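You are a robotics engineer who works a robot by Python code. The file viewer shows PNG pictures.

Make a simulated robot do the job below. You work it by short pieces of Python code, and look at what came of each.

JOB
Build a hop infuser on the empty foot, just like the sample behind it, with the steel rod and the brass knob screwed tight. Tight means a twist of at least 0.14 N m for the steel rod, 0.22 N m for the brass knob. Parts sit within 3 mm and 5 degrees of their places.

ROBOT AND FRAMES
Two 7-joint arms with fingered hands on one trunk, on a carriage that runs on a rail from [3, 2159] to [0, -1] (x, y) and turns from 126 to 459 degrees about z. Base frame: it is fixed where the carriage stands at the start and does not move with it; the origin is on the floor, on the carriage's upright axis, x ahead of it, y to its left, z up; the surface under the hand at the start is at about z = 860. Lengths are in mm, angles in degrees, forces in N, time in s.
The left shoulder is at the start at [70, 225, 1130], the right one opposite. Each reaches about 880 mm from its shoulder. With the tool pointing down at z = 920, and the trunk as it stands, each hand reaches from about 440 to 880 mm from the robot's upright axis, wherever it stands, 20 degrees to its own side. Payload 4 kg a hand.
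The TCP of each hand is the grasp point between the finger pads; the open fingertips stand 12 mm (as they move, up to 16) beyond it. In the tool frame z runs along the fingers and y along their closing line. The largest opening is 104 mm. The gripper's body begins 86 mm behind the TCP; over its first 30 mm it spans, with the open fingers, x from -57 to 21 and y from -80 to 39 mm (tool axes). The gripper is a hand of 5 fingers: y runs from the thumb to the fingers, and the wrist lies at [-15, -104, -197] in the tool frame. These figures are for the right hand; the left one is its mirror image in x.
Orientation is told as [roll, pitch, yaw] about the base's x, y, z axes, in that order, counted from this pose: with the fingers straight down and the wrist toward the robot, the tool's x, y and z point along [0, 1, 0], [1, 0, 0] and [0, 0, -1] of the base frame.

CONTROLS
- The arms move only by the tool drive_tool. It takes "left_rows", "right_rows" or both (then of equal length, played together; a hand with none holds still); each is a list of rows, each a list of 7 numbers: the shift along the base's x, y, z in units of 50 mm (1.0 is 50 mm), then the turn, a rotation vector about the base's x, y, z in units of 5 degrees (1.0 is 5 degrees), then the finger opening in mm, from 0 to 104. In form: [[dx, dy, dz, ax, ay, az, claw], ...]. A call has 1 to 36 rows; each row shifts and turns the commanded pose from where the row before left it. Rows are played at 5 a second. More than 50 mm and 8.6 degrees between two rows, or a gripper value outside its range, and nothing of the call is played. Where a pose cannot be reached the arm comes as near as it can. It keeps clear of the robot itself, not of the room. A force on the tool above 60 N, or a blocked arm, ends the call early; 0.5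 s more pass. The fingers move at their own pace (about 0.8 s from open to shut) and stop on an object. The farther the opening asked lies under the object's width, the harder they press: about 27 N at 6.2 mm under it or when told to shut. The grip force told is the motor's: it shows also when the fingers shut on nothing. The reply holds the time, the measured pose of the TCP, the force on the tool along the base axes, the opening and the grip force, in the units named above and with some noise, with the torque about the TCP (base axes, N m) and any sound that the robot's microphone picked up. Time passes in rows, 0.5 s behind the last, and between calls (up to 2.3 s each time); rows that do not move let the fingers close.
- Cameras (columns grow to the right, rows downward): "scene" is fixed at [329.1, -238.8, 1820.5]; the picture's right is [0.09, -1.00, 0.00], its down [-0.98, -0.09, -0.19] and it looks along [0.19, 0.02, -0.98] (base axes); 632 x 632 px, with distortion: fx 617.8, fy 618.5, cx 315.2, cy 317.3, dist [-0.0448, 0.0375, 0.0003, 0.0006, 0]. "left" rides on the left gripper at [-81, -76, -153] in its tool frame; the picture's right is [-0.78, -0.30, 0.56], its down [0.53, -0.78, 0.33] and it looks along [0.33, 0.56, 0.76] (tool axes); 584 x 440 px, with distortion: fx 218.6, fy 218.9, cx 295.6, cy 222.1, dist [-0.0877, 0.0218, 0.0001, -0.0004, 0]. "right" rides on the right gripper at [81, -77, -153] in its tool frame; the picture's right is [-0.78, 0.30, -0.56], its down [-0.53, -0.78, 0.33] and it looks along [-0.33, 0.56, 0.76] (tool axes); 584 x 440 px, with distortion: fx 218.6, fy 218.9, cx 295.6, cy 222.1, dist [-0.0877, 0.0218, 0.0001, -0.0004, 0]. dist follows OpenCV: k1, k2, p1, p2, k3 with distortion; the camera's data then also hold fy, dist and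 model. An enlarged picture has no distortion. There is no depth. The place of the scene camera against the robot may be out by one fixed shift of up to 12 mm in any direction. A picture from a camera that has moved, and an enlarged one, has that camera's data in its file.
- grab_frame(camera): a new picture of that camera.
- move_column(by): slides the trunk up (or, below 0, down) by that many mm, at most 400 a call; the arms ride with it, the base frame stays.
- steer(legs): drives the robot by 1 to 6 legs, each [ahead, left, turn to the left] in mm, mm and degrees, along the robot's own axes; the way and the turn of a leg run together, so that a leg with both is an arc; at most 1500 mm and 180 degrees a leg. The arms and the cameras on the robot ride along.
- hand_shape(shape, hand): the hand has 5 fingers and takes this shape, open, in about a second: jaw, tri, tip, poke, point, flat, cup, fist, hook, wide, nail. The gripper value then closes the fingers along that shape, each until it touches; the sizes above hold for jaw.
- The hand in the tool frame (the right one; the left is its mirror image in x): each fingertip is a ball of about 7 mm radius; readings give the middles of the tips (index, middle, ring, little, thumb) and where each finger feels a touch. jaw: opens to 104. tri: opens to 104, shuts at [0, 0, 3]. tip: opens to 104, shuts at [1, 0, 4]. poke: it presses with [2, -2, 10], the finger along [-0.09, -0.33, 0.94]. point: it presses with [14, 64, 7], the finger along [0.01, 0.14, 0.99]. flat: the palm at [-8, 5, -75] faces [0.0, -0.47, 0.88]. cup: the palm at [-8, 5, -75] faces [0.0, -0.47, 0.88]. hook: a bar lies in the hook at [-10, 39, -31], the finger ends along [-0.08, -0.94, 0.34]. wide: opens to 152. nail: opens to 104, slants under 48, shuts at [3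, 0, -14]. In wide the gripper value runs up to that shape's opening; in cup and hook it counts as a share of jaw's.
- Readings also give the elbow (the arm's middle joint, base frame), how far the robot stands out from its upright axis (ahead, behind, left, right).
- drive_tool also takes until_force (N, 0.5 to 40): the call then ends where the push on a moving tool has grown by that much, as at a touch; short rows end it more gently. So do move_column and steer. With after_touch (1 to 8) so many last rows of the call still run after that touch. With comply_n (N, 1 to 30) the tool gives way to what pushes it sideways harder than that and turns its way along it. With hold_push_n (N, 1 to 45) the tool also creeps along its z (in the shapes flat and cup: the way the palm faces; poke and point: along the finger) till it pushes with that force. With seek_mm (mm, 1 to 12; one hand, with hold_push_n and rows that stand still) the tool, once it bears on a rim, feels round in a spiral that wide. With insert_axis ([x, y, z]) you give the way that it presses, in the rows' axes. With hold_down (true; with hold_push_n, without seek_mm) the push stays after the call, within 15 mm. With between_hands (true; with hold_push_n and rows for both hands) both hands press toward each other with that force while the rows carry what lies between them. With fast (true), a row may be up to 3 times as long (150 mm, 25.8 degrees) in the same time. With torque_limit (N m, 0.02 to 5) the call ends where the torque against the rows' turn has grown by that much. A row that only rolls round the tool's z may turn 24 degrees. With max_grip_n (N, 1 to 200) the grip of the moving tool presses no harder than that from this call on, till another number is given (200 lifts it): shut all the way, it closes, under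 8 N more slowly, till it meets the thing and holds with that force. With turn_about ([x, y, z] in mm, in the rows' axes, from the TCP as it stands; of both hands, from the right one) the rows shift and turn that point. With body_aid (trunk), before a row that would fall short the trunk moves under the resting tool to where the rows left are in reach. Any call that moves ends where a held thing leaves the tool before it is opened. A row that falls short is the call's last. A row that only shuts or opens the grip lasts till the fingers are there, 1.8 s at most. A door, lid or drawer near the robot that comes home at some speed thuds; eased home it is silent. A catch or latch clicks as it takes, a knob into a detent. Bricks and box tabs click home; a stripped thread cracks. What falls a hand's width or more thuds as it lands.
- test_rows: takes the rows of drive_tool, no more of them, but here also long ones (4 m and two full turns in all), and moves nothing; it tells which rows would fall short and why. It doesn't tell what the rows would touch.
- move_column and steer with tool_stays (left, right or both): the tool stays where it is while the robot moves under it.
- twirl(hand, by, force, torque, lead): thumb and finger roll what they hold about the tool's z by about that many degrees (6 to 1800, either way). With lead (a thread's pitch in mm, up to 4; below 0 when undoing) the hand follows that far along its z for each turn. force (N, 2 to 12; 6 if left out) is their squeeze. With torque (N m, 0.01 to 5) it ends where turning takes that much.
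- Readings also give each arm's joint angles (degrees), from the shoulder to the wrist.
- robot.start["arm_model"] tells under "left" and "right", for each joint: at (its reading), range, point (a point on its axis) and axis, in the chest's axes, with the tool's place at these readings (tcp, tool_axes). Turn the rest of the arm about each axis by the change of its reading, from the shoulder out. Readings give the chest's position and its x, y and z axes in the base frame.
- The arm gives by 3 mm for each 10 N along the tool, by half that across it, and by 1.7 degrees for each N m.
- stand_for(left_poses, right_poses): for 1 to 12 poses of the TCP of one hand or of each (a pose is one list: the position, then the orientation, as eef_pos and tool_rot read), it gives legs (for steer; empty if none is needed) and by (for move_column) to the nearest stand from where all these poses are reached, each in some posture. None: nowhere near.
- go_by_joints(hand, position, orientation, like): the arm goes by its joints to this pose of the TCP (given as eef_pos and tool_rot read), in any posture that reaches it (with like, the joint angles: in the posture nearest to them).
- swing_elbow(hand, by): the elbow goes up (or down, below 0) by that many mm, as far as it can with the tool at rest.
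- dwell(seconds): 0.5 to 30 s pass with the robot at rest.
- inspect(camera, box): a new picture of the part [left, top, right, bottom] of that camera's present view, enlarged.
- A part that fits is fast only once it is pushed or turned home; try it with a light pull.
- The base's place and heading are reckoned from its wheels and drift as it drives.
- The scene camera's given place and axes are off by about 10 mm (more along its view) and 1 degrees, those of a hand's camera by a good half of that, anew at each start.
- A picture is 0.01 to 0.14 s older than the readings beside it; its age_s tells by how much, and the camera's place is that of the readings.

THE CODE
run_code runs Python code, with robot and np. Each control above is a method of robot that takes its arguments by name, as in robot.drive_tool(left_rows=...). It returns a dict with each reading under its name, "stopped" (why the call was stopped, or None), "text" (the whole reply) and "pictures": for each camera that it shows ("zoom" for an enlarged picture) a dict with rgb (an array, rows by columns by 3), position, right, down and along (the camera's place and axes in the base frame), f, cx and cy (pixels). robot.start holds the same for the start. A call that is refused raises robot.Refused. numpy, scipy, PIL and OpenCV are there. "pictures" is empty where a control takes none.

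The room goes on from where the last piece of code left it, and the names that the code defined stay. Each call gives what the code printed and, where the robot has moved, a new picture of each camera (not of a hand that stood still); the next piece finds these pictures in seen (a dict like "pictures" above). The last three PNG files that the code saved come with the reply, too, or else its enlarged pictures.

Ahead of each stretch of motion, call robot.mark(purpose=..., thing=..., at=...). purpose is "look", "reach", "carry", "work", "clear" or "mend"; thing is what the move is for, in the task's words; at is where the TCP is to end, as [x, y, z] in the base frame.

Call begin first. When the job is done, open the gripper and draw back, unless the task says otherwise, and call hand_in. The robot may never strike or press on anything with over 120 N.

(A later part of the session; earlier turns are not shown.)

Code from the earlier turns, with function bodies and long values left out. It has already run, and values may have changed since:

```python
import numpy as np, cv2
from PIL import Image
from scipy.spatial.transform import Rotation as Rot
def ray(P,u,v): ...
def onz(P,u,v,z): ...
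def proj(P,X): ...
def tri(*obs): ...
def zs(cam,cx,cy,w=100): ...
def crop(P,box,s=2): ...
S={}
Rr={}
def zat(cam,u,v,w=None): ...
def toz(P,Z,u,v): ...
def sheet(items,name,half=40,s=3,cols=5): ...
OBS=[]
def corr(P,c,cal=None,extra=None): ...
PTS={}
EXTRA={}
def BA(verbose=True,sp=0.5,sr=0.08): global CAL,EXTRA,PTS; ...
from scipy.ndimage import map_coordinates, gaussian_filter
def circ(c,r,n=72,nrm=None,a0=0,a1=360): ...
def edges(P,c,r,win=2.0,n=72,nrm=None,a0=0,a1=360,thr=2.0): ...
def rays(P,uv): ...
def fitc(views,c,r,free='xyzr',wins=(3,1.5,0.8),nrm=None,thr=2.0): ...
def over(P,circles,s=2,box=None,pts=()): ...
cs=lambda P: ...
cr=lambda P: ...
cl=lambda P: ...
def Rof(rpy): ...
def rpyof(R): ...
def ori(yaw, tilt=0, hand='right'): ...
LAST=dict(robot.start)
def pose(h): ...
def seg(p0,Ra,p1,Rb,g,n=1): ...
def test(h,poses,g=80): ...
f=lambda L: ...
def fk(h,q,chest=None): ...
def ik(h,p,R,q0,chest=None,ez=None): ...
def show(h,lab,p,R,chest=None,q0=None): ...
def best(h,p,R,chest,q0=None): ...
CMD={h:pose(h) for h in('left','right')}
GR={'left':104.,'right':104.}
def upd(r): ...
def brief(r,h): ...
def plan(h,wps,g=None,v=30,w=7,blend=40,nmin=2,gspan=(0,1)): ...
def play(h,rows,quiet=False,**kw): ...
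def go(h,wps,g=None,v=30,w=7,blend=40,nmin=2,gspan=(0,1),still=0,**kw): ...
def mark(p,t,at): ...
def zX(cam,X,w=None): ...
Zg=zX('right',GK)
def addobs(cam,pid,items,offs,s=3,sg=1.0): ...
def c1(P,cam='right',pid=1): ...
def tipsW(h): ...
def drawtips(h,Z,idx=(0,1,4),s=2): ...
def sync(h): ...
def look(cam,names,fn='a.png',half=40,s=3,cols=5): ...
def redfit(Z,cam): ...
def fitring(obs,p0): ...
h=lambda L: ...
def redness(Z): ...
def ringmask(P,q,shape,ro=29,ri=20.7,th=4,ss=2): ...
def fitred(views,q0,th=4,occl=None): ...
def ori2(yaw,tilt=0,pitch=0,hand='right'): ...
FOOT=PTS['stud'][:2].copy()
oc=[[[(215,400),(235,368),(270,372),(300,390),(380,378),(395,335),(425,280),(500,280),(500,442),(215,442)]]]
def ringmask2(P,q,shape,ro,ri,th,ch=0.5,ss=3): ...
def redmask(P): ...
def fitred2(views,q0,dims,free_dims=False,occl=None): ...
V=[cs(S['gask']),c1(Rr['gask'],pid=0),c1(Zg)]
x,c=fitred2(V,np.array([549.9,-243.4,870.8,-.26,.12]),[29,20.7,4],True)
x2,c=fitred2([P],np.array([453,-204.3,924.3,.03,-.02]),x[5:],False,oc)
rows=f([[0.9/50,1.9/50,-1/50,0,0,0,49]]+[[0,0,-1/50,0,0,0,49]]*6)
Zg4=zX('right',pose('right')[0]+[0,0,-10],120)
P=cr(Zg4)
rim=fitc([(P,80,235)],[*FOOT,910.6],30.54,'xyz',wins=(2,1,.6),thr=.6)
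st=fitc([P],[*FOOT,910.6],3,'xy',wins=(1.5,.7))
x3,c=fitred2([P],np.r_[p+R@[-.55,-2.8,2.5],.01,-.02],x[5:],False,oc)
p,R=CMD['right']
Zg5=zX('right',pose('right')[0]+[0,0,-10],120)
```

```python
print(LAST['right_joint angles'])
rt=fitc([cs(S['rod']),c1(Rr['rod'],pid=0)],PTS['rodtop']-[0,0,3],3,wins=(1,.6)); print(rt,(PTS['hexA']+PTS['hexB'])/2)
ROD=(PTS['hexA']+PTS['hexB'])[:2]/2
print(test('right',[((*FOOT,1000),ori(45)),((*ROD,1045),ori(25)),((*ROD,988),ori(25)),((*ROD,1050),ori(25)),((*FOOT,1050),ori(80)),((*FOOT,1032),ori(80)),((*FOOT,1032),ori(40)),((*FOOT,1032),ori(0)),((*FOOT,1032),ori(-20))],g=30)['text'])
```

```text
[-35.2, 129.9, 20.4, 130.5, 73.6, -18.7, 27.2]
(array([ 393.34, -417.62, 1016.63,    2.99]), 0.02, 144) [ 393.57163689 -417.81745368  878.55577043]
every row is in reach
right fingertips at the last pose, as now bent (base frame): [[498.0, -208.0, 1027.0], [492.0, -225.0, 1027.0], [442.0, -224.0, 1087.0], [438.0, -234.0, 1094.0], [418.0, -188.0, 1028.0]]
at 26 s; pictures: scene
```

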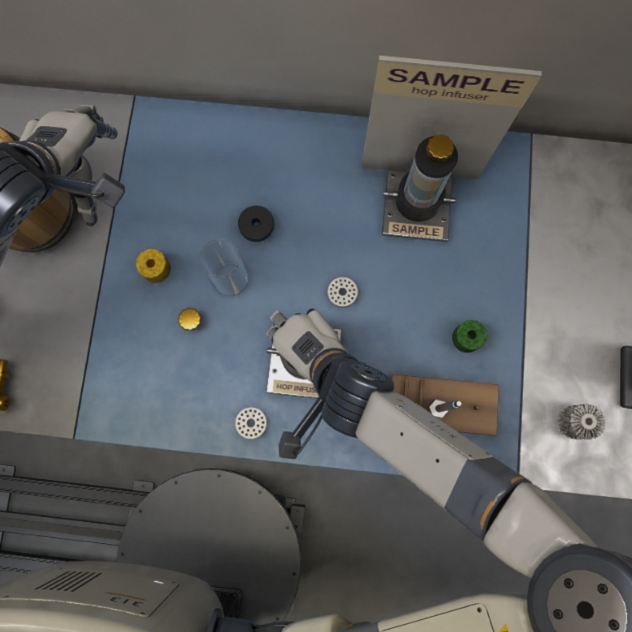

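```python
mark('reach','steel rod',[*ROD,1045])
p,R=CMD['right']
r=go('right',[(p+[0,-3,50],ori(48,-4)),((425,-310,1052),ori(35)),((*ROD,1045),ori(25))],g=70,v=35,blend=45)
r=upd(robot.hand_shape(shape='tip',hand='right')); brief(r,'right'); print(r['right_fingertips'],r['right_joint angles']); GR['right']=104.
PTS['rodtop']=np.array([*ROD,1016.6])
it4=look('right',['rodtop','hexA','hexB','green','stud','scNR','scNL','scFR','peg'],half=60,s=2)
```

```text
t 28.2 stopped: None | eef_pos=[394.9, -418.6, 1044.7] tool_rot=[-0.3, -0.1, 25.1] contact_force=[0.2, 0.0, 0.4] ft_torque=[-0.01, 0.01, 0.0] grip_width=69.5 finger_force=0.1 elbow=[-9.6, -534.7, 1238.6]
    right joints allow a turn about the tool's z of: [180.0, -80.0]
    cmd [ 393.6 -417.8 1045. ] [-0.  0. 25.]
t 29.1 stopped: None | eef_pos=[395.2, -418.4, 1044.8] tool_rot=[-0.3, -0.1, 25.1] contact_force=[0.5, 0.7, 0.0] ft_torque=[-0.03, -0.01, 0.03] grip_width=98.2 finger_force=0.1 elbow=[-9.3, -536.4, 1237.5]
[[0.4, 57.9, 2.6], [-9.1, -3.8, -45.5], [-24.5, -7.6, -55.3], [-36.3, -8.1, -61.8], [0.1, -59.0, 0.9]] [42.8, 115.2, -35.1, 120.6, 118.6, -53.0, -13.2]
at 31 s; pictures: scene, right, a.png
```

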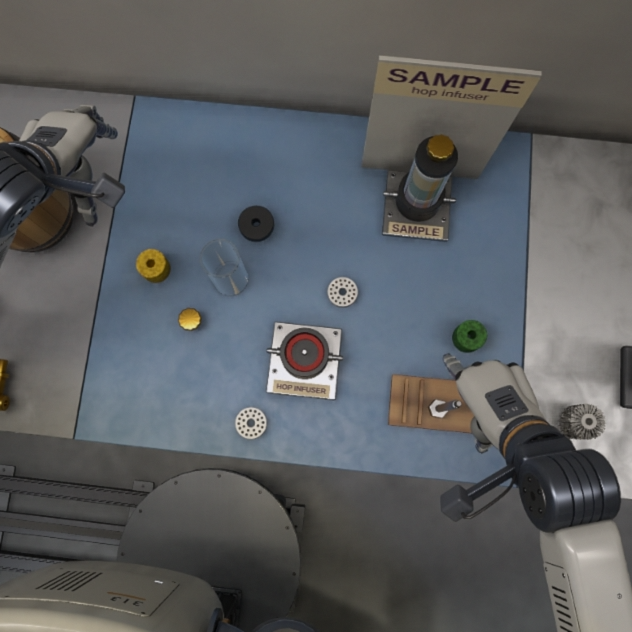

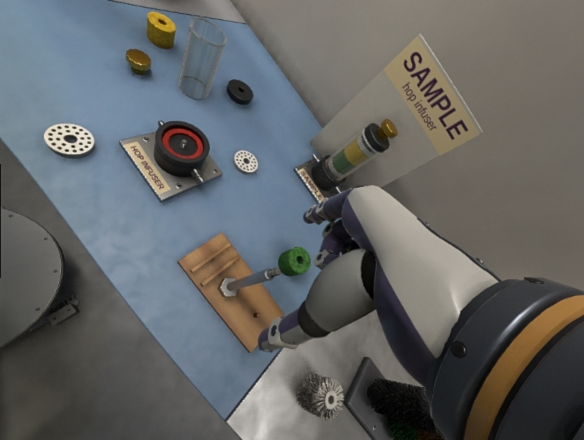

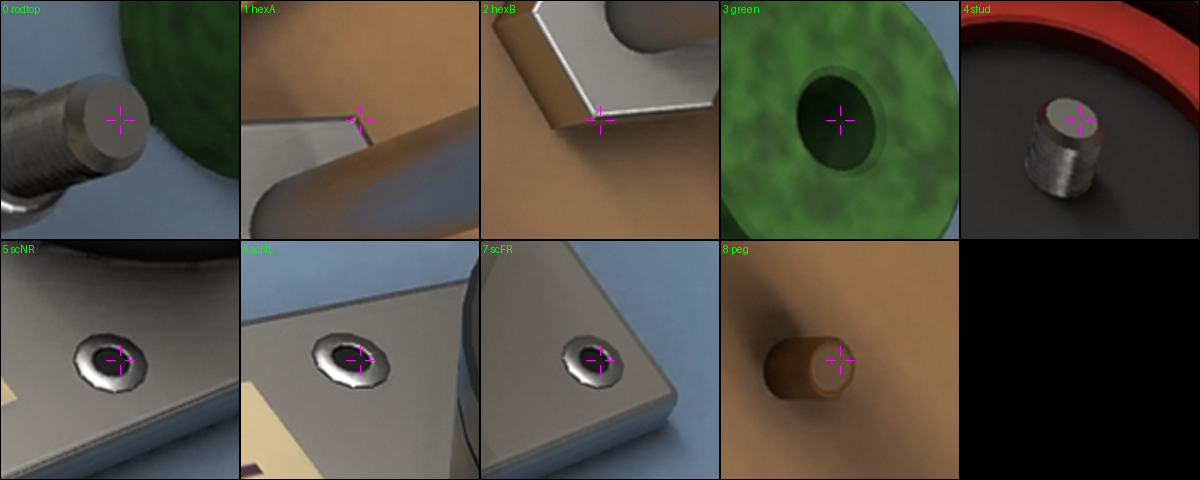

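```python
OBS=[o for o in OBS if o[3]!='rodtop']
u,v=proj(cs(S['rod']),rt[0][:3])[0]; OBS.append(('scene',0,S['rod'],'rodtop',u,v,0.7))
u,v=proj(c1(Rr['rod'],pid=0),rt[0][:3])[0]; OBS.append(('right',0,Rr['rod'],'rodtop',u,v,0.7))
addobs('right',4,it4,[(-3,2),(-4,-3),(-4,-4),(0,0,1.5),(-6,-2),(-8,1),(-9,-1),(-5,-1),(-8,4)],s=2)
BA(verbose=True,sp=0.6,sr=0.1)
Zsm=robot.inspect(camera='right',box=[305,110,405,185])['pictures']['zoom']
Image.fromarray(Zsm['rgb']).resize((1168,886),Image.LANCZOS).save('a.png')
Zrod=zX('right',[*ROD,960],100); Image.fromarray(Zrod['rgb']).resize((1168,886),Image.LANCZOS).save('b.png')
```

```text
scene [ -2.67  -4.11 -23.86  -0.07  -0.4   -0.58] +- [1.86 2.59 2.48 0.17 0.12 0.24]
right [ 1.33 -3.58 -2.1   0.15  0.15  0.54] +- [1.09 1.07 1.39 0.18 0.13 0.19]
left [ 0.01  0.4   3.42  0.17 -0.28  0.22] +- [1.95 2.47 1.64 0.29 0.23 0.24]
green [ 511.3 -458.3  896. ] +- [1.6 1.3 1.9]
hexA [ 406.7 -411.2  881.5] +- [1.4 1.1 2. ]
hexB [ 379.7 -422.9  881.6] +- [1.4 1.  2.1]
knob [492.7 -14.3 886.8] +- [1.4 1.5 1.6]
lid [666.  -98.3 879.4] +- [1.5 1.8 1.2]
matFL [886.4 144.8 859.4] +- [2.6 2.9 0.6]
matFR [ 883.1 -551.2  859.4] +- [2.6 2.7 0.8]
matNL [287.8 147.  859.4] +- [1.9 1.6 0.8]
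matNR [ 285.4 -548.8  859.4] +- [1.9 1.2 0.8]
peg [ 401.7 -478.   877.6] +- [1.6 1.2 2.4]
rodtop [ 393.1 -417.3 1018.4] +- [1.3 1.  1.8]
scFL [ 496.3 -156.9  869.8] +- [1.2 1.2 1.3]
scFR [ 495.8 -246.9  869.8] +- [1.2 1.2 1.3]
scNL [ 426.3 -156.6  869.7] +- [1.1 1.1 1.3]
scNR [ 425.9 -246.6  869.7] +- [1.1 1.  1.3]
signB [ 789.  -263.5  859.5] +- [1.8 2.2 0.8]
signL [ 793.8 -264.  1169.1] +- [1.6 2.2 1.5]
signR [ 792.8 -463.2 1169. ] +- [1.9 2.3 1.5]
smFL [ 775.4 -317.9  869.8] +- [1.9 2.1 1.3]
smNL [ 705.4 -317.6  869.8] +- [1.7 1.9 1.3]
smNR [ 705.  -407.5  869.7] +- [1.8 1.9 1.3]
smknob [ 735.9 -363.  1062.7] +- [2.  2.  2.3]
stud [ 456.1 -201.8  911. ] +- [1.1 1.1 1.3]
yellow [575.   58.3 897.5] +- [1.6 1.7 1.3]
rms 0.28498566048400037 []
{('left', 0): [0.01, 0.02, -0.03, 0.01, -0.01, -0.01], ('right', 0): [-0.05, -0.06, 0.02, 0.04, -0.01, -0.0], ('right', 1): [-0.09, -0.07, 0.16, 0.02, -0.0, 0.01], ('right', 2): [0.24, -0.1, 0.35, -0.0, 0.0, 0.0], ('right', 3): [-0.41, 0.09, -0.41, -0.01, 0.03, -0.01], ('right', 4): [0.27, 0.1, -0.05, -0.05, -0.03, -0.01]}
at 34 s; pictures: a.png, b.png
```

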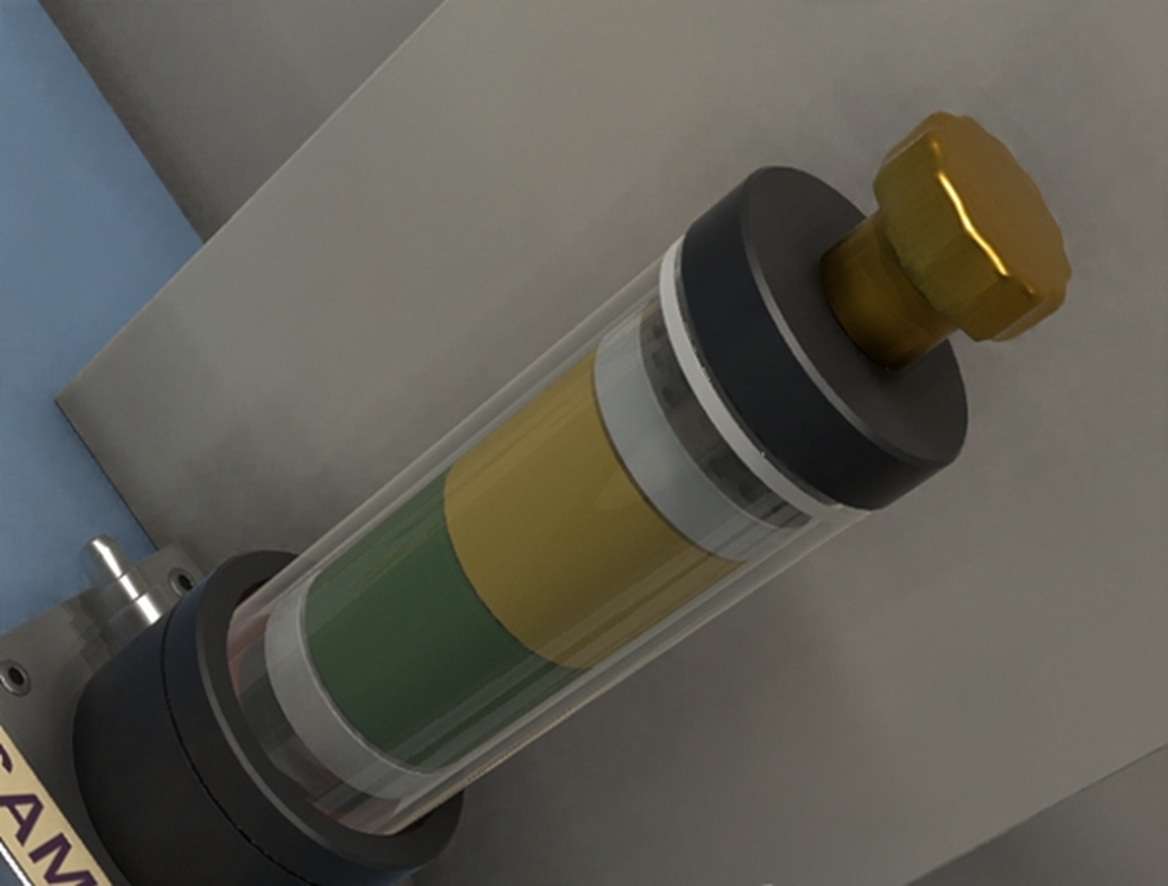

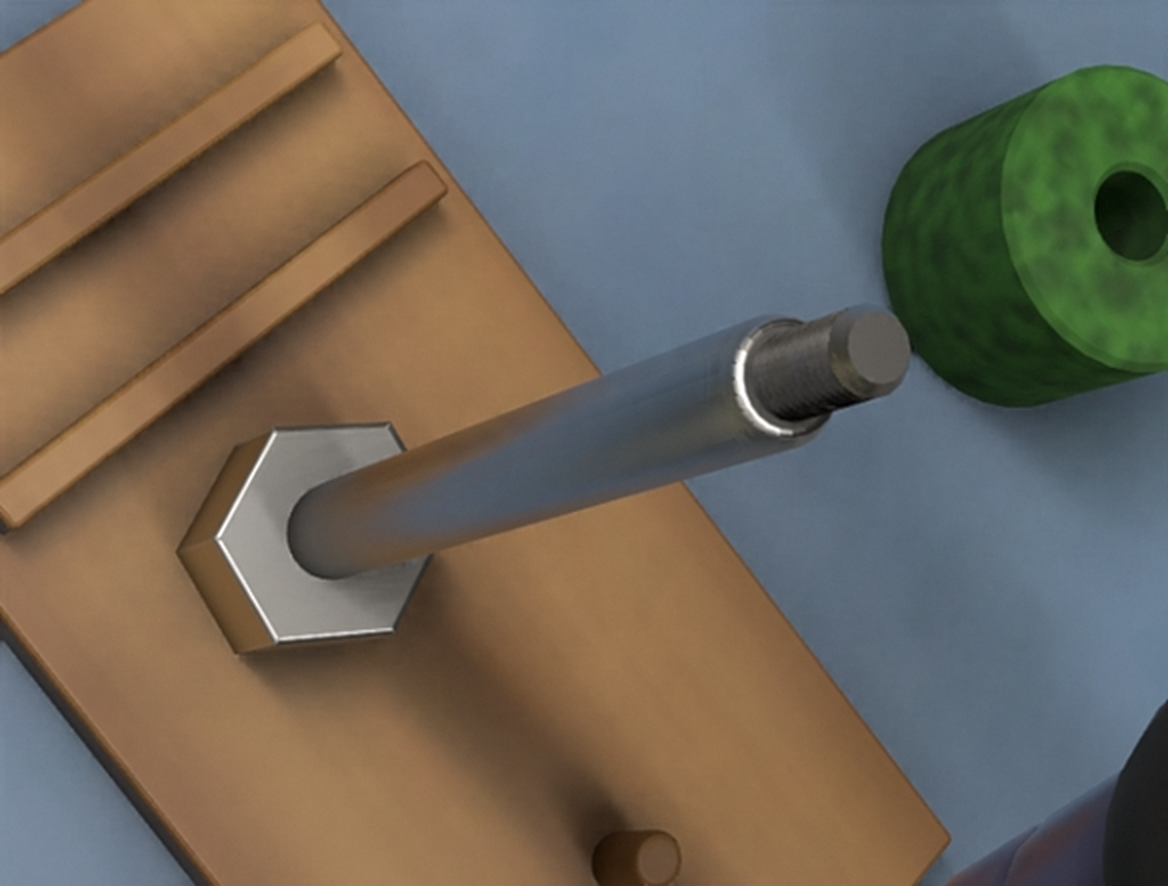

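```python
ROD=np.array([393.2,-417.25]); FOOT=PTS['stud'][:2].copy()
CMD['right']=(np.array([395.4,-418.35,1044.75]),Rof([-0.3,-0.1,25.1]))
R=ori(25); tgt=np.array([*ROD,990.])-0.5*R[:,0]
mark('reach','steel rod',tgt)
r=go('right',[(tgt+[0,0,30],R),(tgt,R)],g=28,v=16,blend=10,gspan=(0,.8),still=2); print(r['right_fingertips'])
def rodtop(cam,guess,fixz=True):
    Z=zX(cam,guess); P=corr(Z,cam); q=fitc([P],guess,3.0,'xy',wins=(1.6,.7),thr=.8); return q,Z
q,Z=rodtop('right',[*ROD,1018.4]); p,R=pose('right'); print(q,R.T@(q[0][:3]-p))
over(cr(Z),[tuple(q[0]),(*q[0][:2],1000.5,6),(*q[0][:2],986,6)],s=2,pts=tipsW('right')[[0,4]]).save('a.png')
```

```text
t 36.3 stopped: None | eef_pos=[392.4, -416.5, 990.9] tool_rot=[0.2, 0.1, 25.1] contact_force=[-0.3, 0.0, -0.1] ft_torque=[-0.02, -0.01, -0.02] grip_width=26.5 finger_force=0.1 elbow=[-6.7, -534.8, 1235.0]
    right_mean force: [-0.08, -0.23, -0.02]
    right joints allow a turn about the tool's z of: [180.0, -100.0]
    cmd [ 393.4 -417.7  990. ] [ 0.  0. 25.]
[[-0.1, 20.2, 4.4], [-7.6, -3.4, -47.9], [-24.9, -6.6, -56.7], [-35.7, -7.4, -62.8], [0.6, -21.7, 3.0]]
(array([ 393.32, -416.22, 1018.4 ,    3.  ]), 0.02, 67) [ -0.04070481   0.90390115 -27.50192913]
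at 36 s; pictures: scene, right, a.png
```

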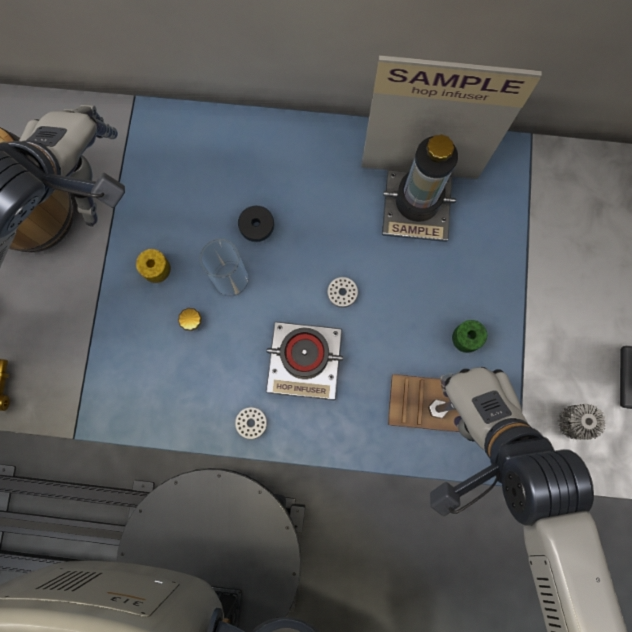

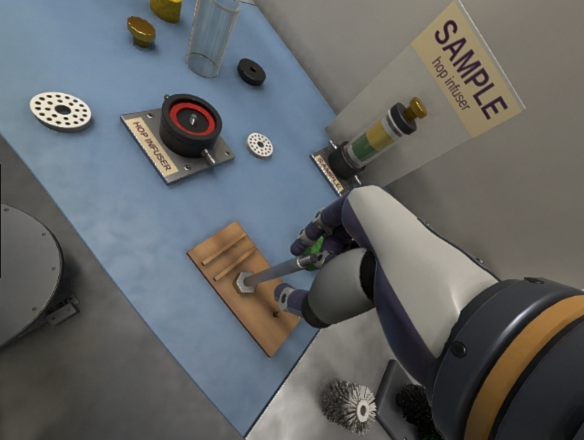

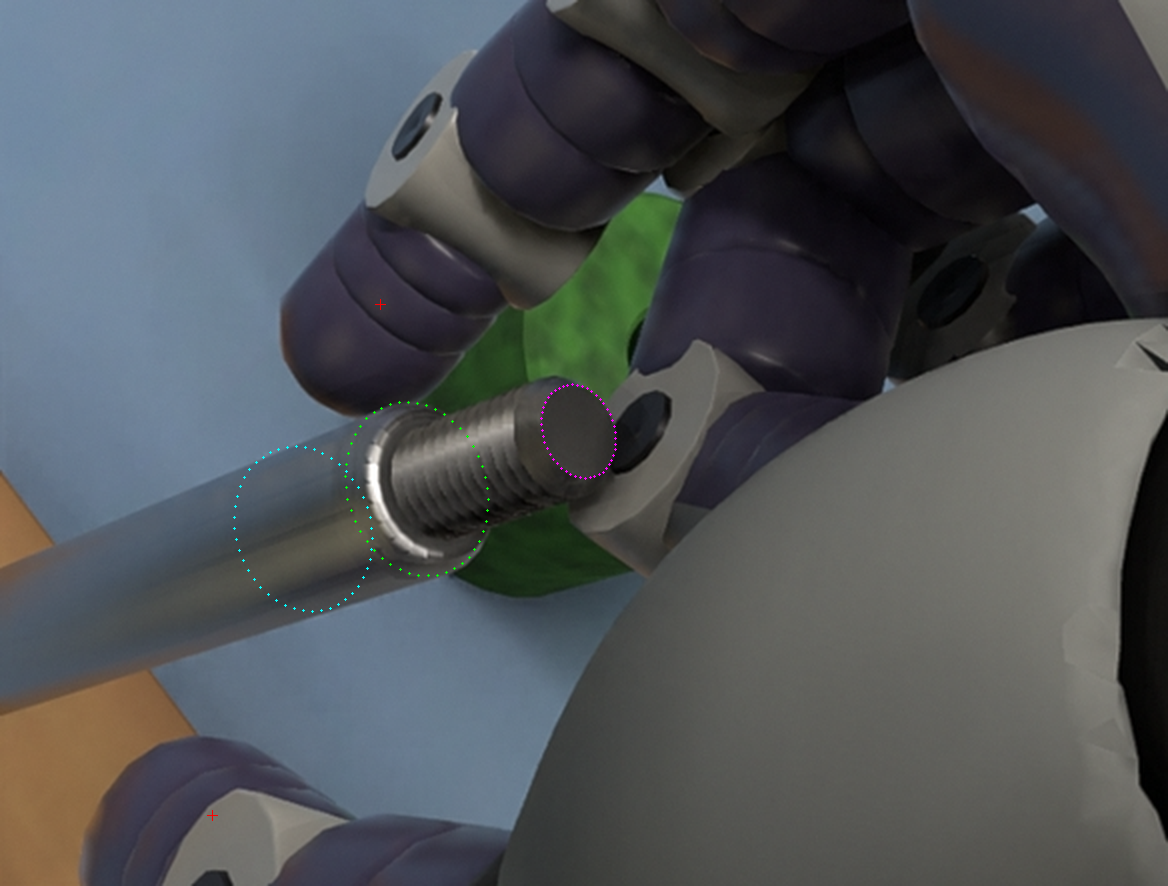

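```python
p,R=CMD['right']; mark('reach','steel rod',p)
d=R@[0,0.5,0]/50
r=play('right',f([[*d,0,0,0,18],[0,0,0,0,0,0,2],[0,0,0,0,0,0,2]]),max_grip_n=15); print(r['right_fingertips'])
q,Z=rodtop('right',[*ROD,1018.4]); pm,Rm=pose('right'); print(q,Rm.T@(q[0][:3]-pm))
Image.fromarray(Z['rgb']).save('a.png')
```

```text
t 38.0 stopped: None | eef_pos=[394.2, -416.6, 989.0] tool_rot=[0.2, 0.0, 25.1] contact_force=[-0.2, -0.1, 0.2] ft_torque=[0.01, 0.03, -0.02] grip_width=12.0 finger_force=7.8 elbow=[-5.8, -538.9, 1234.5]
    right_mean force: [-0.22, -0.04, 0.28]
    right_touch: [[0.6, 6.1, 2.8], -, -, -, [0.8, -5.6, 1.8]]
    right joints allow a turn about the tool's z of: [180.0, -100.0]
    cmd [ 393.9 -417.5  990. ] [ 0.  0. 25.]
[[1.3, 11.7, 3.3], [-7.4, -3.8, -52.9], [-25.2, -7.6, -61.3], [-36.4, -7.2, -67.6], [0.2, -11.3, 2.0]]
(array([ 392.97, -417.79, 1018.4 ,    3.  ]), 0.26, 56) [ -0.45323304  -1.61864694 -29.4017612 ]
at 38 s; pictures: scene, right, a.png
```

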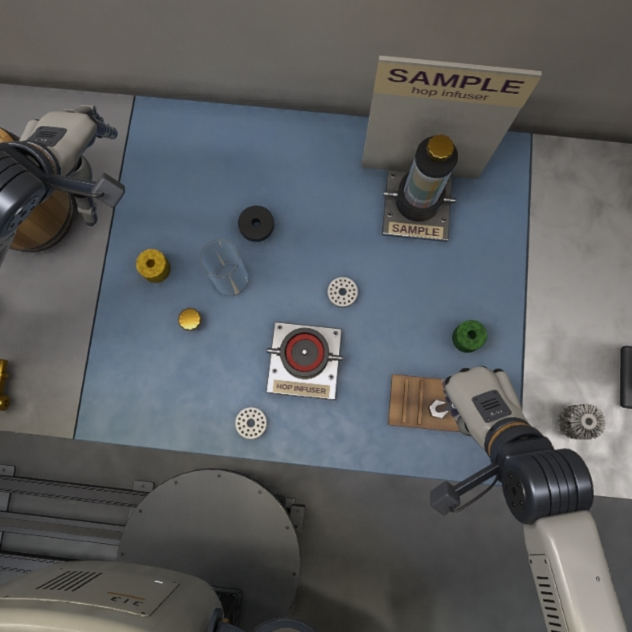

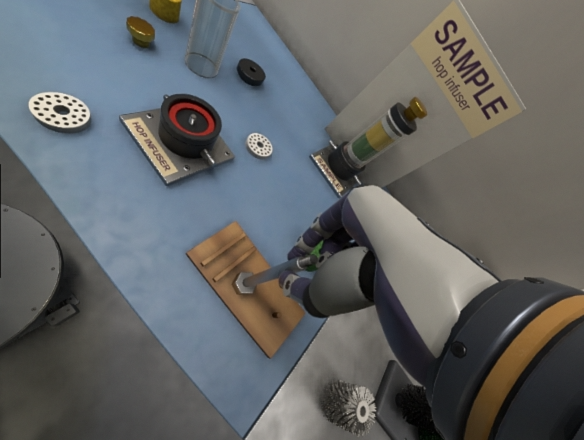

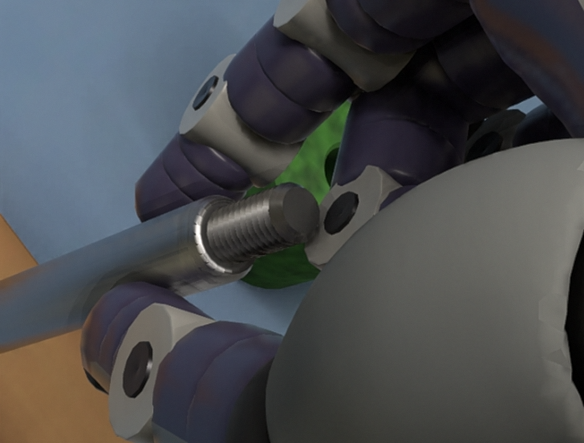

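```python
p,R=CMD['right']; Rf=ori(80); tgt=np.array([*FOOT,1041.])-0.5*Rf[:,0]
mark('carry','steel rod',tgt)
r=go('right',[(p+[0,0,30],R)],v=9)
if not r['stopped']:
    print(r['right_fingertips'])
    r=go('right',[(p+[8,25,66],ori(30)),(tgt+[-4,-14,16],ori(76)),(tgt,Rf)],v=22,w=5,blend=25,still=3); print(r['right_fingertips'],r['right_joint angles'])
Zr=zX('right',[*FOOT,925],96); Image.fromarray(Zr['rgb']).resize((1168,886),Image.LANCZOS).save('a.png')
```

```text
t 39.5 stopped: None | eef_pos=[392.5, -416.7, 1020.2] tool_rot=[0.1, 0.0, 25.1] contact_force=[0.4, 0.9, -1.5] ft_torque=[-0.01, 0.0, 0.0] grip_width=9.1 finger_force=15.0 elbow=[-8.4, -537.9, 1237.0]
    right_touch: [[0.2, 6.0, 3.6], -, -, -, [0.7, -6.2, 3.6]]
    right joints allow a turn about the tool's z of: [180.0, -90.0]
    cmd [ 393.9 -417.5 1020. ] [ 0.  0. 25.]
[[0.8, 9.9, 4.5], [-8.5, -2.5, -59.0], [-25.5, -4.5, -66.2], [-36.8, -6.0, -70.2], [1.3, -11.9, 2.1]]
t 43.2 stopped: None | eef_pos=[455.3, -201.0, 1039.2] tool_rot=[0.1, 0.2, 79.8] contact_force=[0.0, 0.0, -1.2] ft_torque=[0.0, -0.02, 0.01] grip_width=9.1 finger_force=14.8 elbow=[277.0, -475.6, 1028.8]
    right_mean force: [-0.3, 0.08, -1.38]
    right_touch: [[1.7, 6.2, 3.4], -, -, -, [1.0, -5.8, 2.9]]
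    right joints allow a turn about the tool's z of: [210.0, -150.0]
    cmd [ 456.6 -201.9 1041. ] [ 0.  0. 80.]
[[0.8, 9.9, 4.5], [-8.5, -2.5, -59.0], [-25.5, -4.5, -66.2], [-36.8, -6.0, -70.2], [1.3, -11.9, 2.1]] [59.9, 49.2, -28.6, 111.4, 101.0, -98.0, -23.0]
at 43 s; pictures: scene, right, a.png
```

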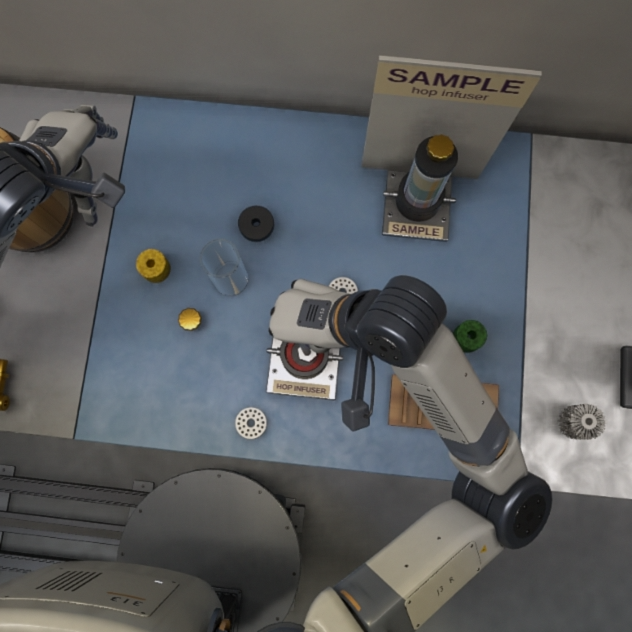

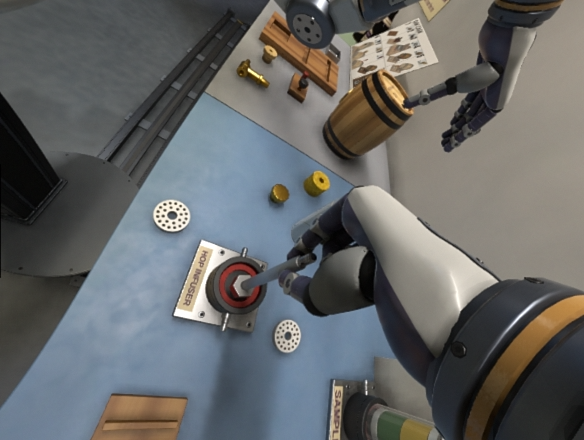

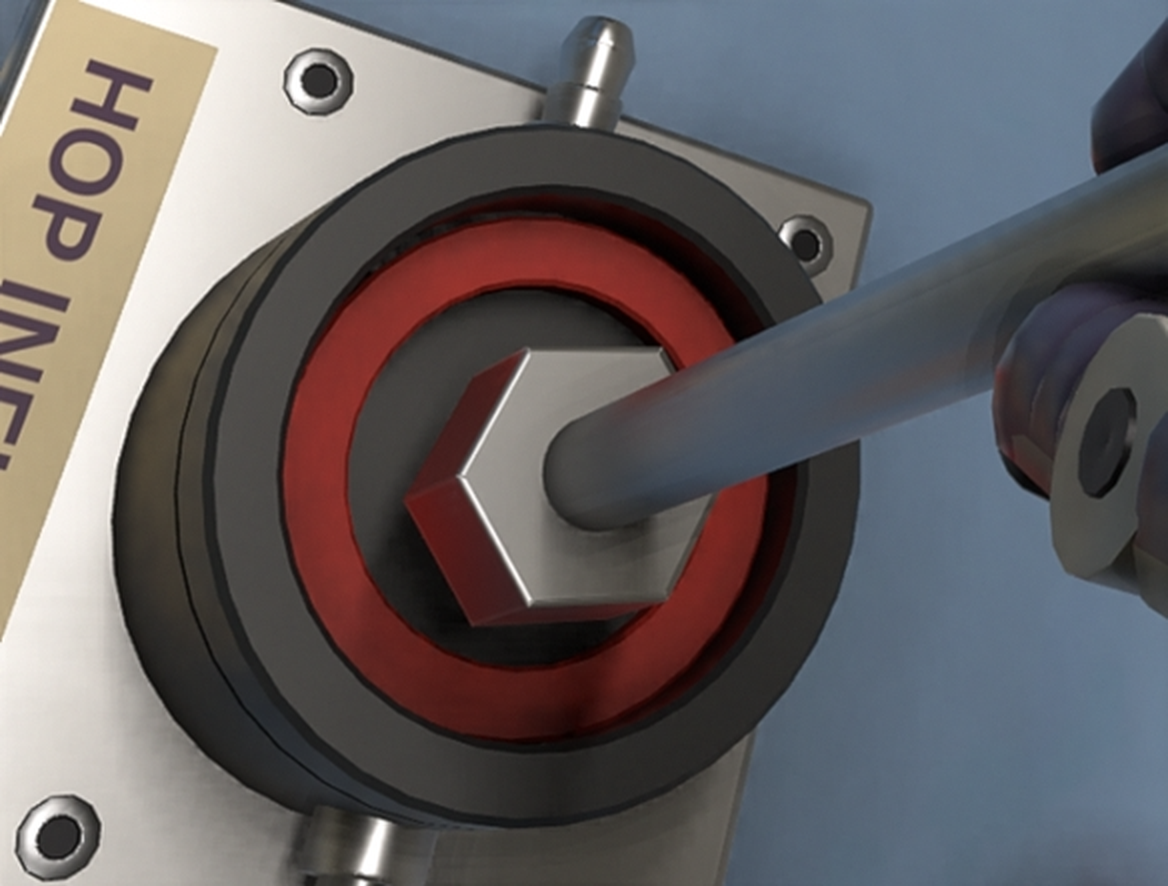

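```python
Zs=zs('scene',305,353)
Image.fromarray(Zs['rgb']).crop((116,116,516,516)).resize((1200,1200),Image.LANCZOS).save('a.png')
it5=look('right',['scNL','scNR','scFL','yellow','smNL'],fn='b.png',half=40,s=3)
```

```text
at 43 s; pictures: a.png, b.png
```

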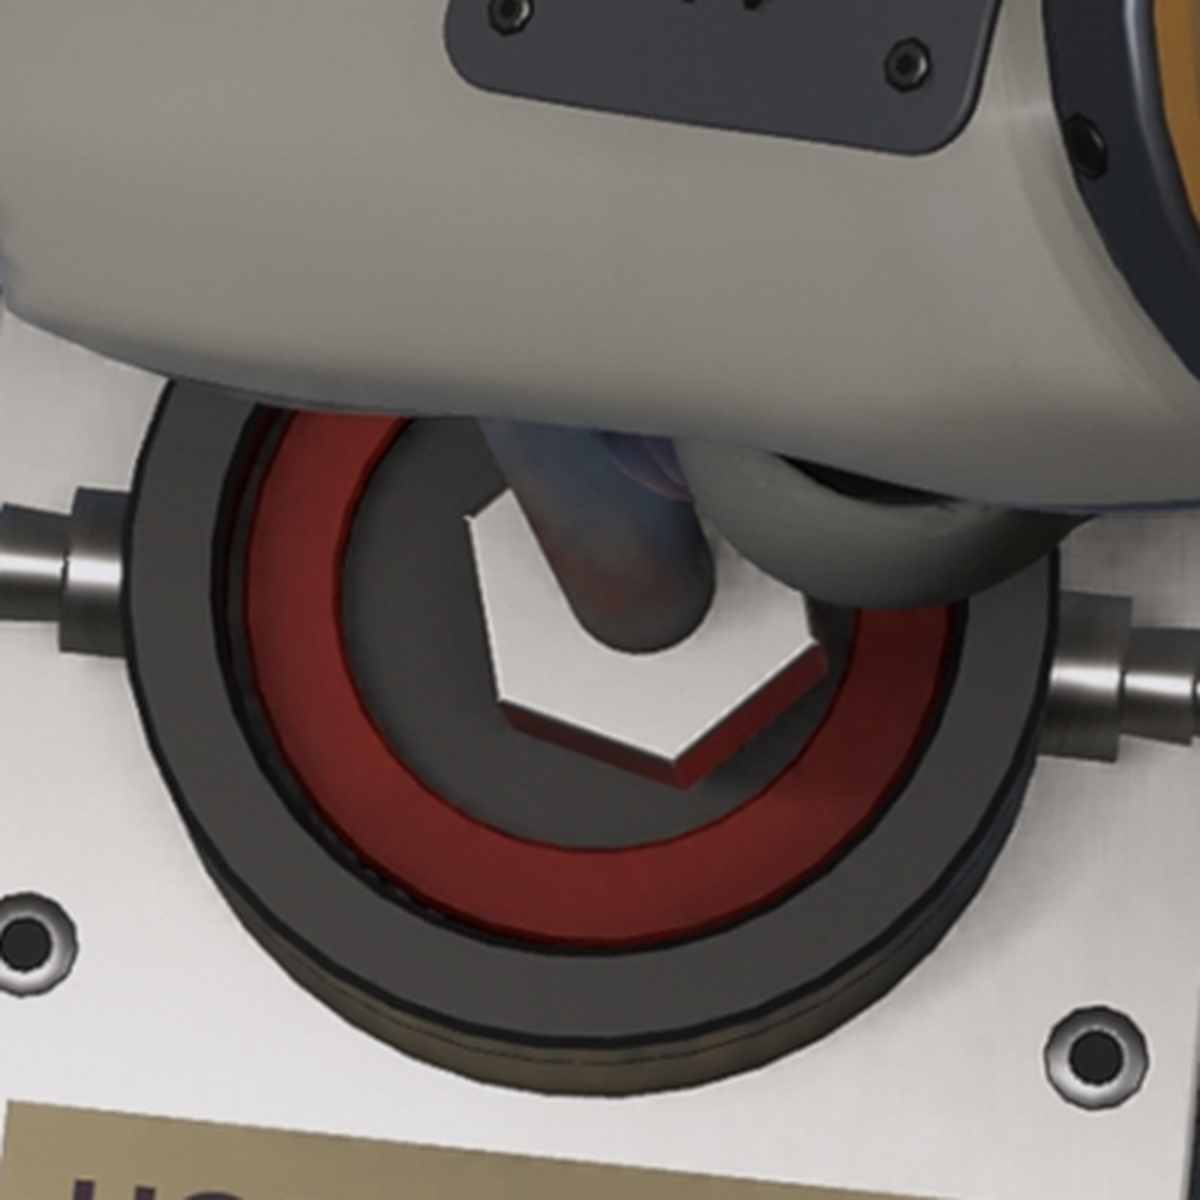

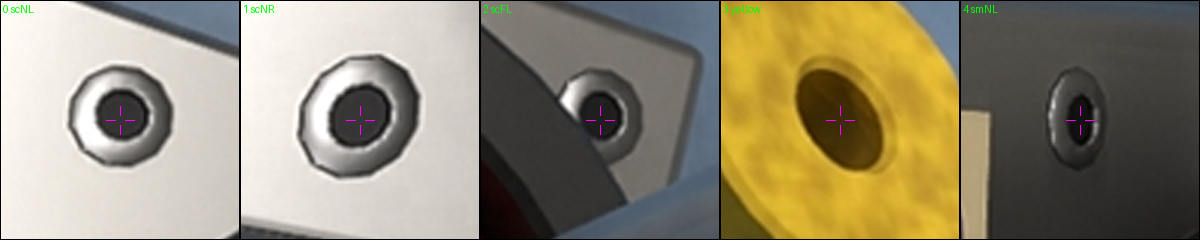

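```python
addobs('right',5,it5,[(2,-5),(0,-4),(0,-4),(3,-4,1.5),(1,-1)],s=3)
BA(verbose=False,sp=0.6,sr=0.1); FOOT=PTS['stud'][:2].copy(); print(PTS['stud'].round(2),EXTRA[('right',5)].round(2))
Ps,Ph=cs(Zs),c1(Zr,pid=5)
sc=[(469,517),(501,699),(672,760),(816,641)]; hd=[(662,348),(527,349),(461,477),(530,604)]
X=[tri((Ps,(a+.5)/3-.5+116,(b+.5)/3-.5+116),(Ph,(c+.5)/2-.5,(d+.5)/2-.5)) for (a,b),(c,d) in zip(sc,hd)]
for x_ in X: print(x_)
HC=(X[0][0]+X[3][0])/2; print('hex top centre',HC, X[0][0]+X[2][0]-X[1][0])
print('bottom',tri((Ps,683/3+116,788/3+116),(Ph,406/2,497/2)))
print('rim scene',fitc([(Ps,100,260)],[*FOOT,911],30.54,'xy',wins=(1,.6),thr=.6),'rim hand',fitc([(Ph,60,290)],[*FOOT,911],30.54,'xy',wins=(1,.6),thr=.6))
print(pose('right')[0]+EXTRA[('right',5)][:3]+pose('right')[1]@[1,-0.5,3])
```

```text
[ 456.13 -201.89  911.1 ] [ 0.08 -0.07 -0.17 -0.02  0.    0.02]
(array([ 456.7, -192.8,  933.8]), [0.1, 0.1])
(array([ 442.7, -196.8,  933. ]), [0.1, 0.1])
(array([ 439.3, -210.9,  933.8]), [0.1, 0.1])
(array([ 449.6, -221. ,  934.2]), [0.0, 0.0])
hex top centre [ 453.15 -206.9   934.  ] [ 453.3 -206.9  934.6]
bottom (array([ 438.8, -211.5,  918.8]), [0.1, 0.1])
rim scene (array([ 455.92, -202.  ,  911.  ,   30.54]), 0.03, 72) rim hand (array([ 456.03, -201.83,  911.  ,   30.54]), 0.1, 63)
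[ 454.30127103 -201.38939618 1036.03109707]
at 43 s; pictures: none, as the robot has not moved
```

```python
Zt=zX('right',[455,-200.3,1068]); P=c1(Zt,pid=5)
Image.fromarray(Zt['rgb']).resize((1168,886),Image.LANCZOS).save('a.png')
for z in (1069,1070.8):
    print(fitc([P],[455,-200.3,z],3.0,'xy',wins=(2.2,1,.6),thr=.6))
```

```text
(array([ 453.62, -200.31, 1069.  ,    3.  ]), 0.1, 72)
(array([ 454.79, -200.06, 1070.8 ,    3.  ]), 0.19, 52)
at 43 s; pictures: a.png
```

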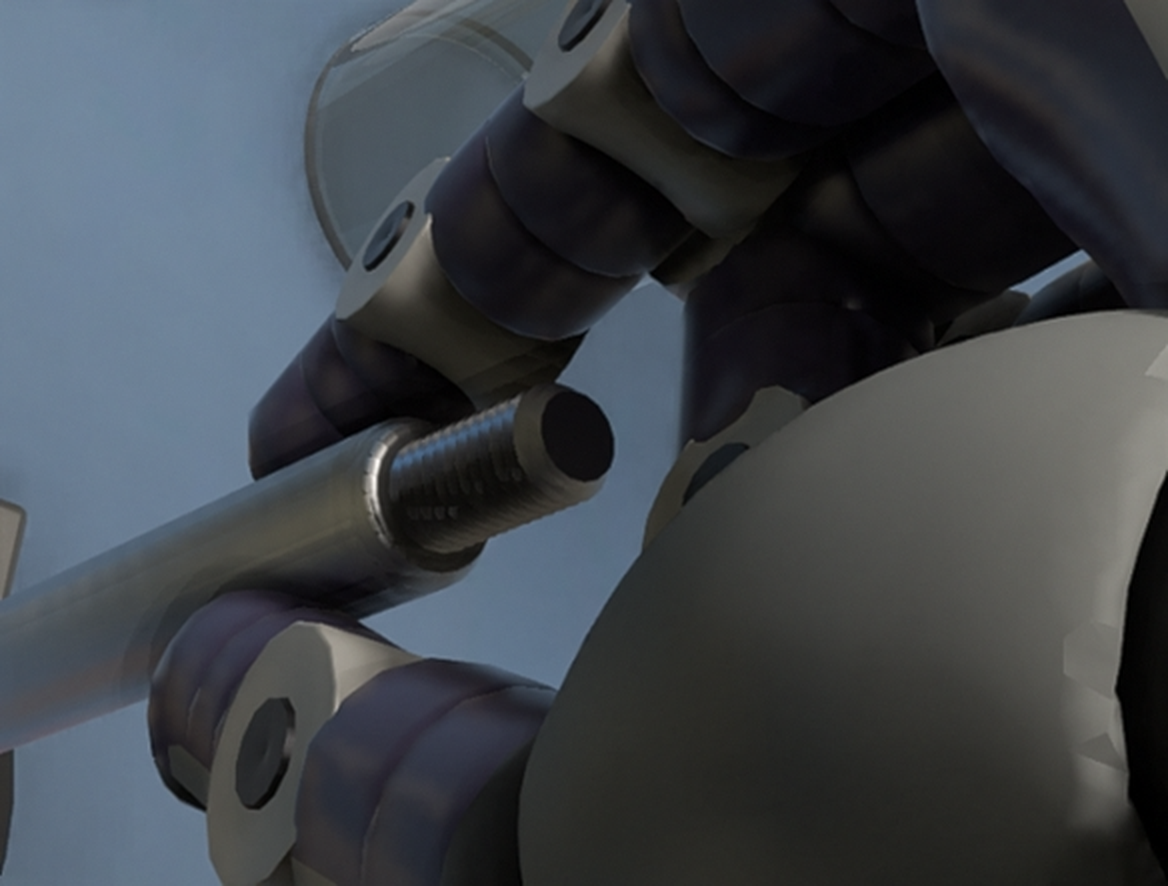

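```python
ax=np.array([1.0,6.6,135.]); ax/=np.linalg.norm(ax)
pm=np.array([455.4,-201.1,1039.3]); Rm=pose('right')[1]
HB=np.array([453.1,-207.6,918.0])
F=Rot.align_vectors([[0,0,1]],[ax])[0].as_matrix()
tgt=np.array([*FOOT,914.5])-F@(HB-pm); print(tgt,rpyof(F@Rm))
CMD['right']=(pm,Rm); mark('carry','steel rod',tgt)
r=go('right',[(tgt,F@Rm)],v=4,w=1.5,still=3)
Zs=zs('scene',305,353); Zr=zX('right',[*FOOT,925],96)
W=Image.new('RGB',(1600,800)); W.paste(Image.fromarray(Zs['rgb']).crop((216,216,416,416)).resize((800,800),Image.LANCZOS),(0,0)); W.paste(Image.fromarray(Zr['rgb']).crop((192,121,392,321)).resize((800,800),Image.LANCZOS),(800,0)); W.save('a.png')
print('rim hand',fitc([(cr(Zr),60,290)],[*FOOT,911],30.54,'xy',wins=(2,1,.6),thr=.6))
```

```text
[ 457.53136612 -201.32122451 1035.98638879] [ 0.17831817 -2.62970859 79.79833902]
t 44.7 stopped: None | eef_pos=[456.6, -202.0, 1036.8] tool_rot=[0.4, -2.7, 79.8] contact_force=[-0.1, -0.2, -1.3] ft_torque=[-0.02, 0.01, 0.0] grip_width=9.5 finger_force=15.7 elbow=[270.3, -479.6, 1018.9]
    right_mean force: [-0.34, 0.09, -1.43]
    right_touch: [[1.3, 6.4, 2.9], -, -, -, [2.0, -6.0, 2.7]]
    right joints allow a turn about the tool's z of: [210.0, -150.0]
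    cmd [ 457.5 -201.3 1036. ] [ 0.2 -2.6 79.8]
rim hand (array([ 455.93, -202.08,  911.  ,   30.54]), 0.13, 70)
at 45 s; pictures: scene, a.png
```

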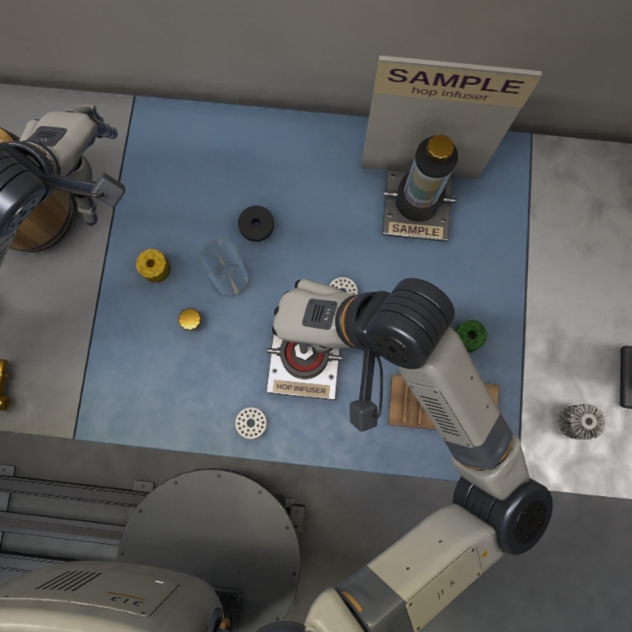

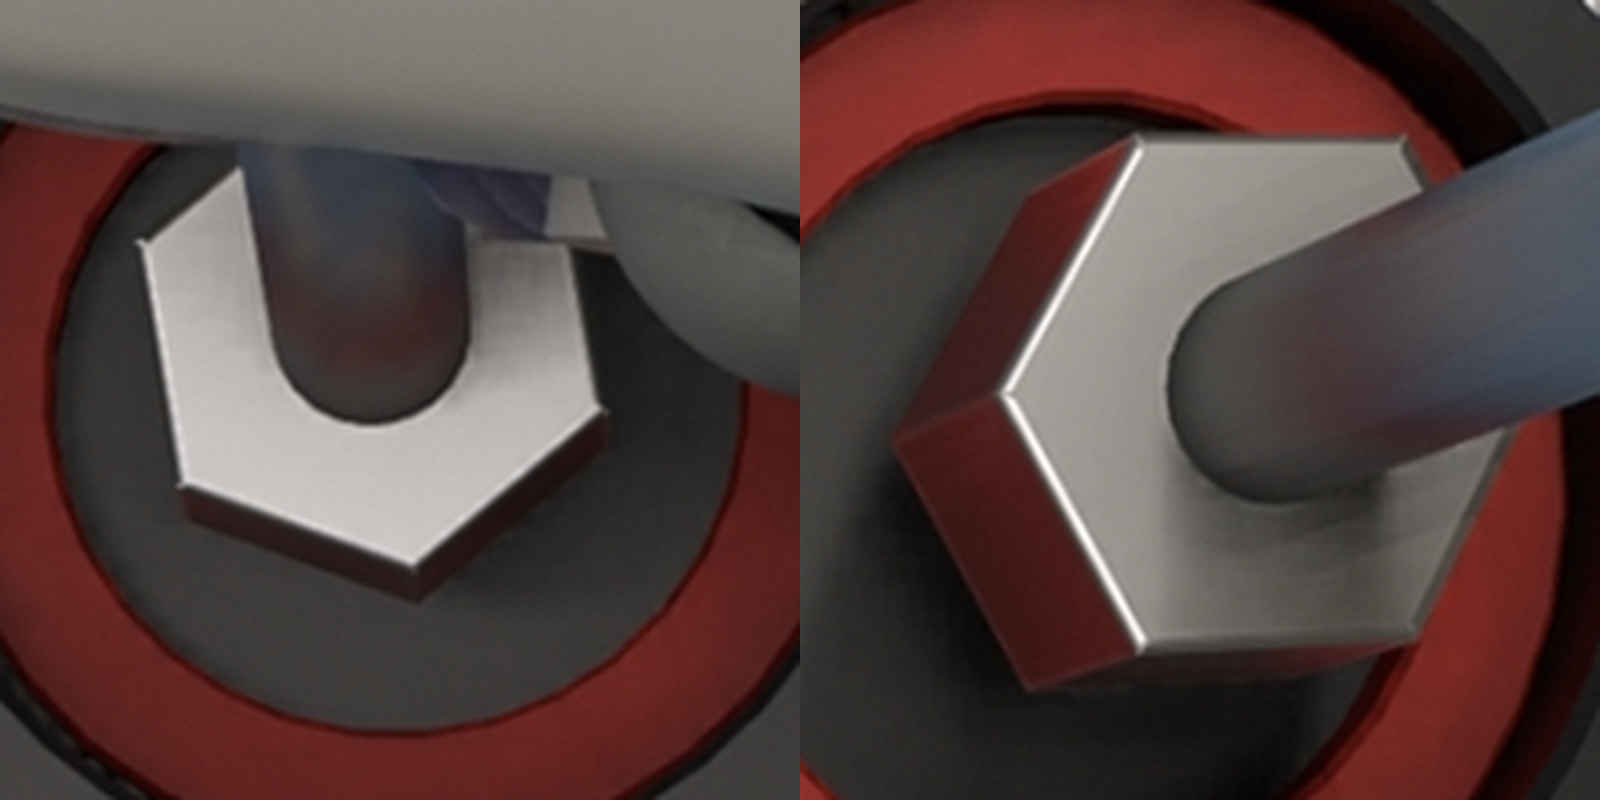

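```python
Ps,Ph=cs(Zs),cr(Zr)
sc=[(141,243),(181,488),(416,567),(604,410)]; hd=[(1404,138),(1138,139),(1003,394),(1143,651)]
X=[tri((Ps,(a+.5)/4-.5+216,(b+.5)/4-.5+216),(Ph,(c-800+.5)/4-.5+192,(d+.5)/4-.5+121)) for (a,b),(c,d) in zip(sc,hd)]
for x_ in X: print(x_)
print('hex top centre',(X[0][0]+X[3][0])/2, X[0][0]+X[2][0]-X[1][0],FOOT)
print('bottom',tri((Ps,418/4+215.6,604/4+215.6),(Ph,93/4+191.6,443/4+120.6)))
```

```text
(array([ 459.6, -187.5,  929.7]), [0.1, 0.1])
(array([ 445.4, -191.4,  929.1]), [0.1, 0.1])
(array([ 442.2, -205.7,  928.8]), [0.1, 0.1])
(array([ 452.7, -215.9,  928.5]), [0.2, 0.2])
hex top centre [ 456.15 -201.7   929.1 ] [ 456.4 -201.8  929.4] [ 456.130026   -201.89006931]
bottom (array([ 442.1, -205.5,  912.1]), [0.1, 0.1])
at 45 s; pictures: none, as the robot has not moved
```

```python
p,R=CMD['right']; mark('carry','steel rod',p+[0,0,-5])
r=play('right',f([[0,0,-1.2/50,0,0,0,2]]*10),until_force=3.5)
r=upd(robot.dwell(seconds=0.5)); brief(r,'right')
def hexz(lab=''):
    Zr=zX('right',[*FOOT,925],96); Zs=zs('scene',305,353)
    W=Image.new('RGB',(1600,800)); W.paste(Image.fromarray(Zs['rgb']).crop((216,216,416,416)).resize((800,800),Image.LANCZOS),(0,0)); W.paste(Image.fromarray(Zr['rgb']).crop((192,121,392,321)).resize((800,800),Image.LANCZOS),(800,0)); W.save('a.png')
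    return Zs,Zr
Zs,Zr=hexz()
```

```text
t 47.5 stopped: stopped in row 10 (right hand): the force on the tool changed by as much as was asked; the commanded pose now lies on the row's line, as far along as the tool got | eef_pos=[458.4, -202.0, 1027.8] tool_rot=[0.3, -2.7, 79.8] contact_force=[0.7, 0.2, 1.4] ft_torque=[0.02, 0.0, -0.02] grip_width=9.6 finger_force=14.9 elbow=[265.9, -481.5, 1018.4]
    right_touch: [[1.8, 5.5, 3.1], -, -, -, [0.5, -7.1, 2.8]]
    right joints allow a turn about the tool's z of: [210.0, -150.0]
    stopped in row 10 (right hand): the force on the tool changed by as much as was asked; the commanded pose now lies on the row's line, as far along as the tool got
    cmd [ 458.4 -202.  1027.8] [ 0.3 -2.7 79.8]
t 48.0 stopped: None | eef_pos=[458.1, -202.0, 1027.8] tool_rot=[0.4, -2.7, 79.8] contact_force=[1.5, 1.1, 0.1] ft_torque=[0.0, 0.03, 0.02] grip_width=9.6 finger_force=15.2 elbow=[265.9, -481.5, 1018.4]
    right_mean force: [1.35, 0.11, 1.18]
    right_touch: [[0.9, 5.7, 3.1], -, -, -, [1.0, -5.8, 3.0]]
at 48 s; pictures: scene, right, a.png
```

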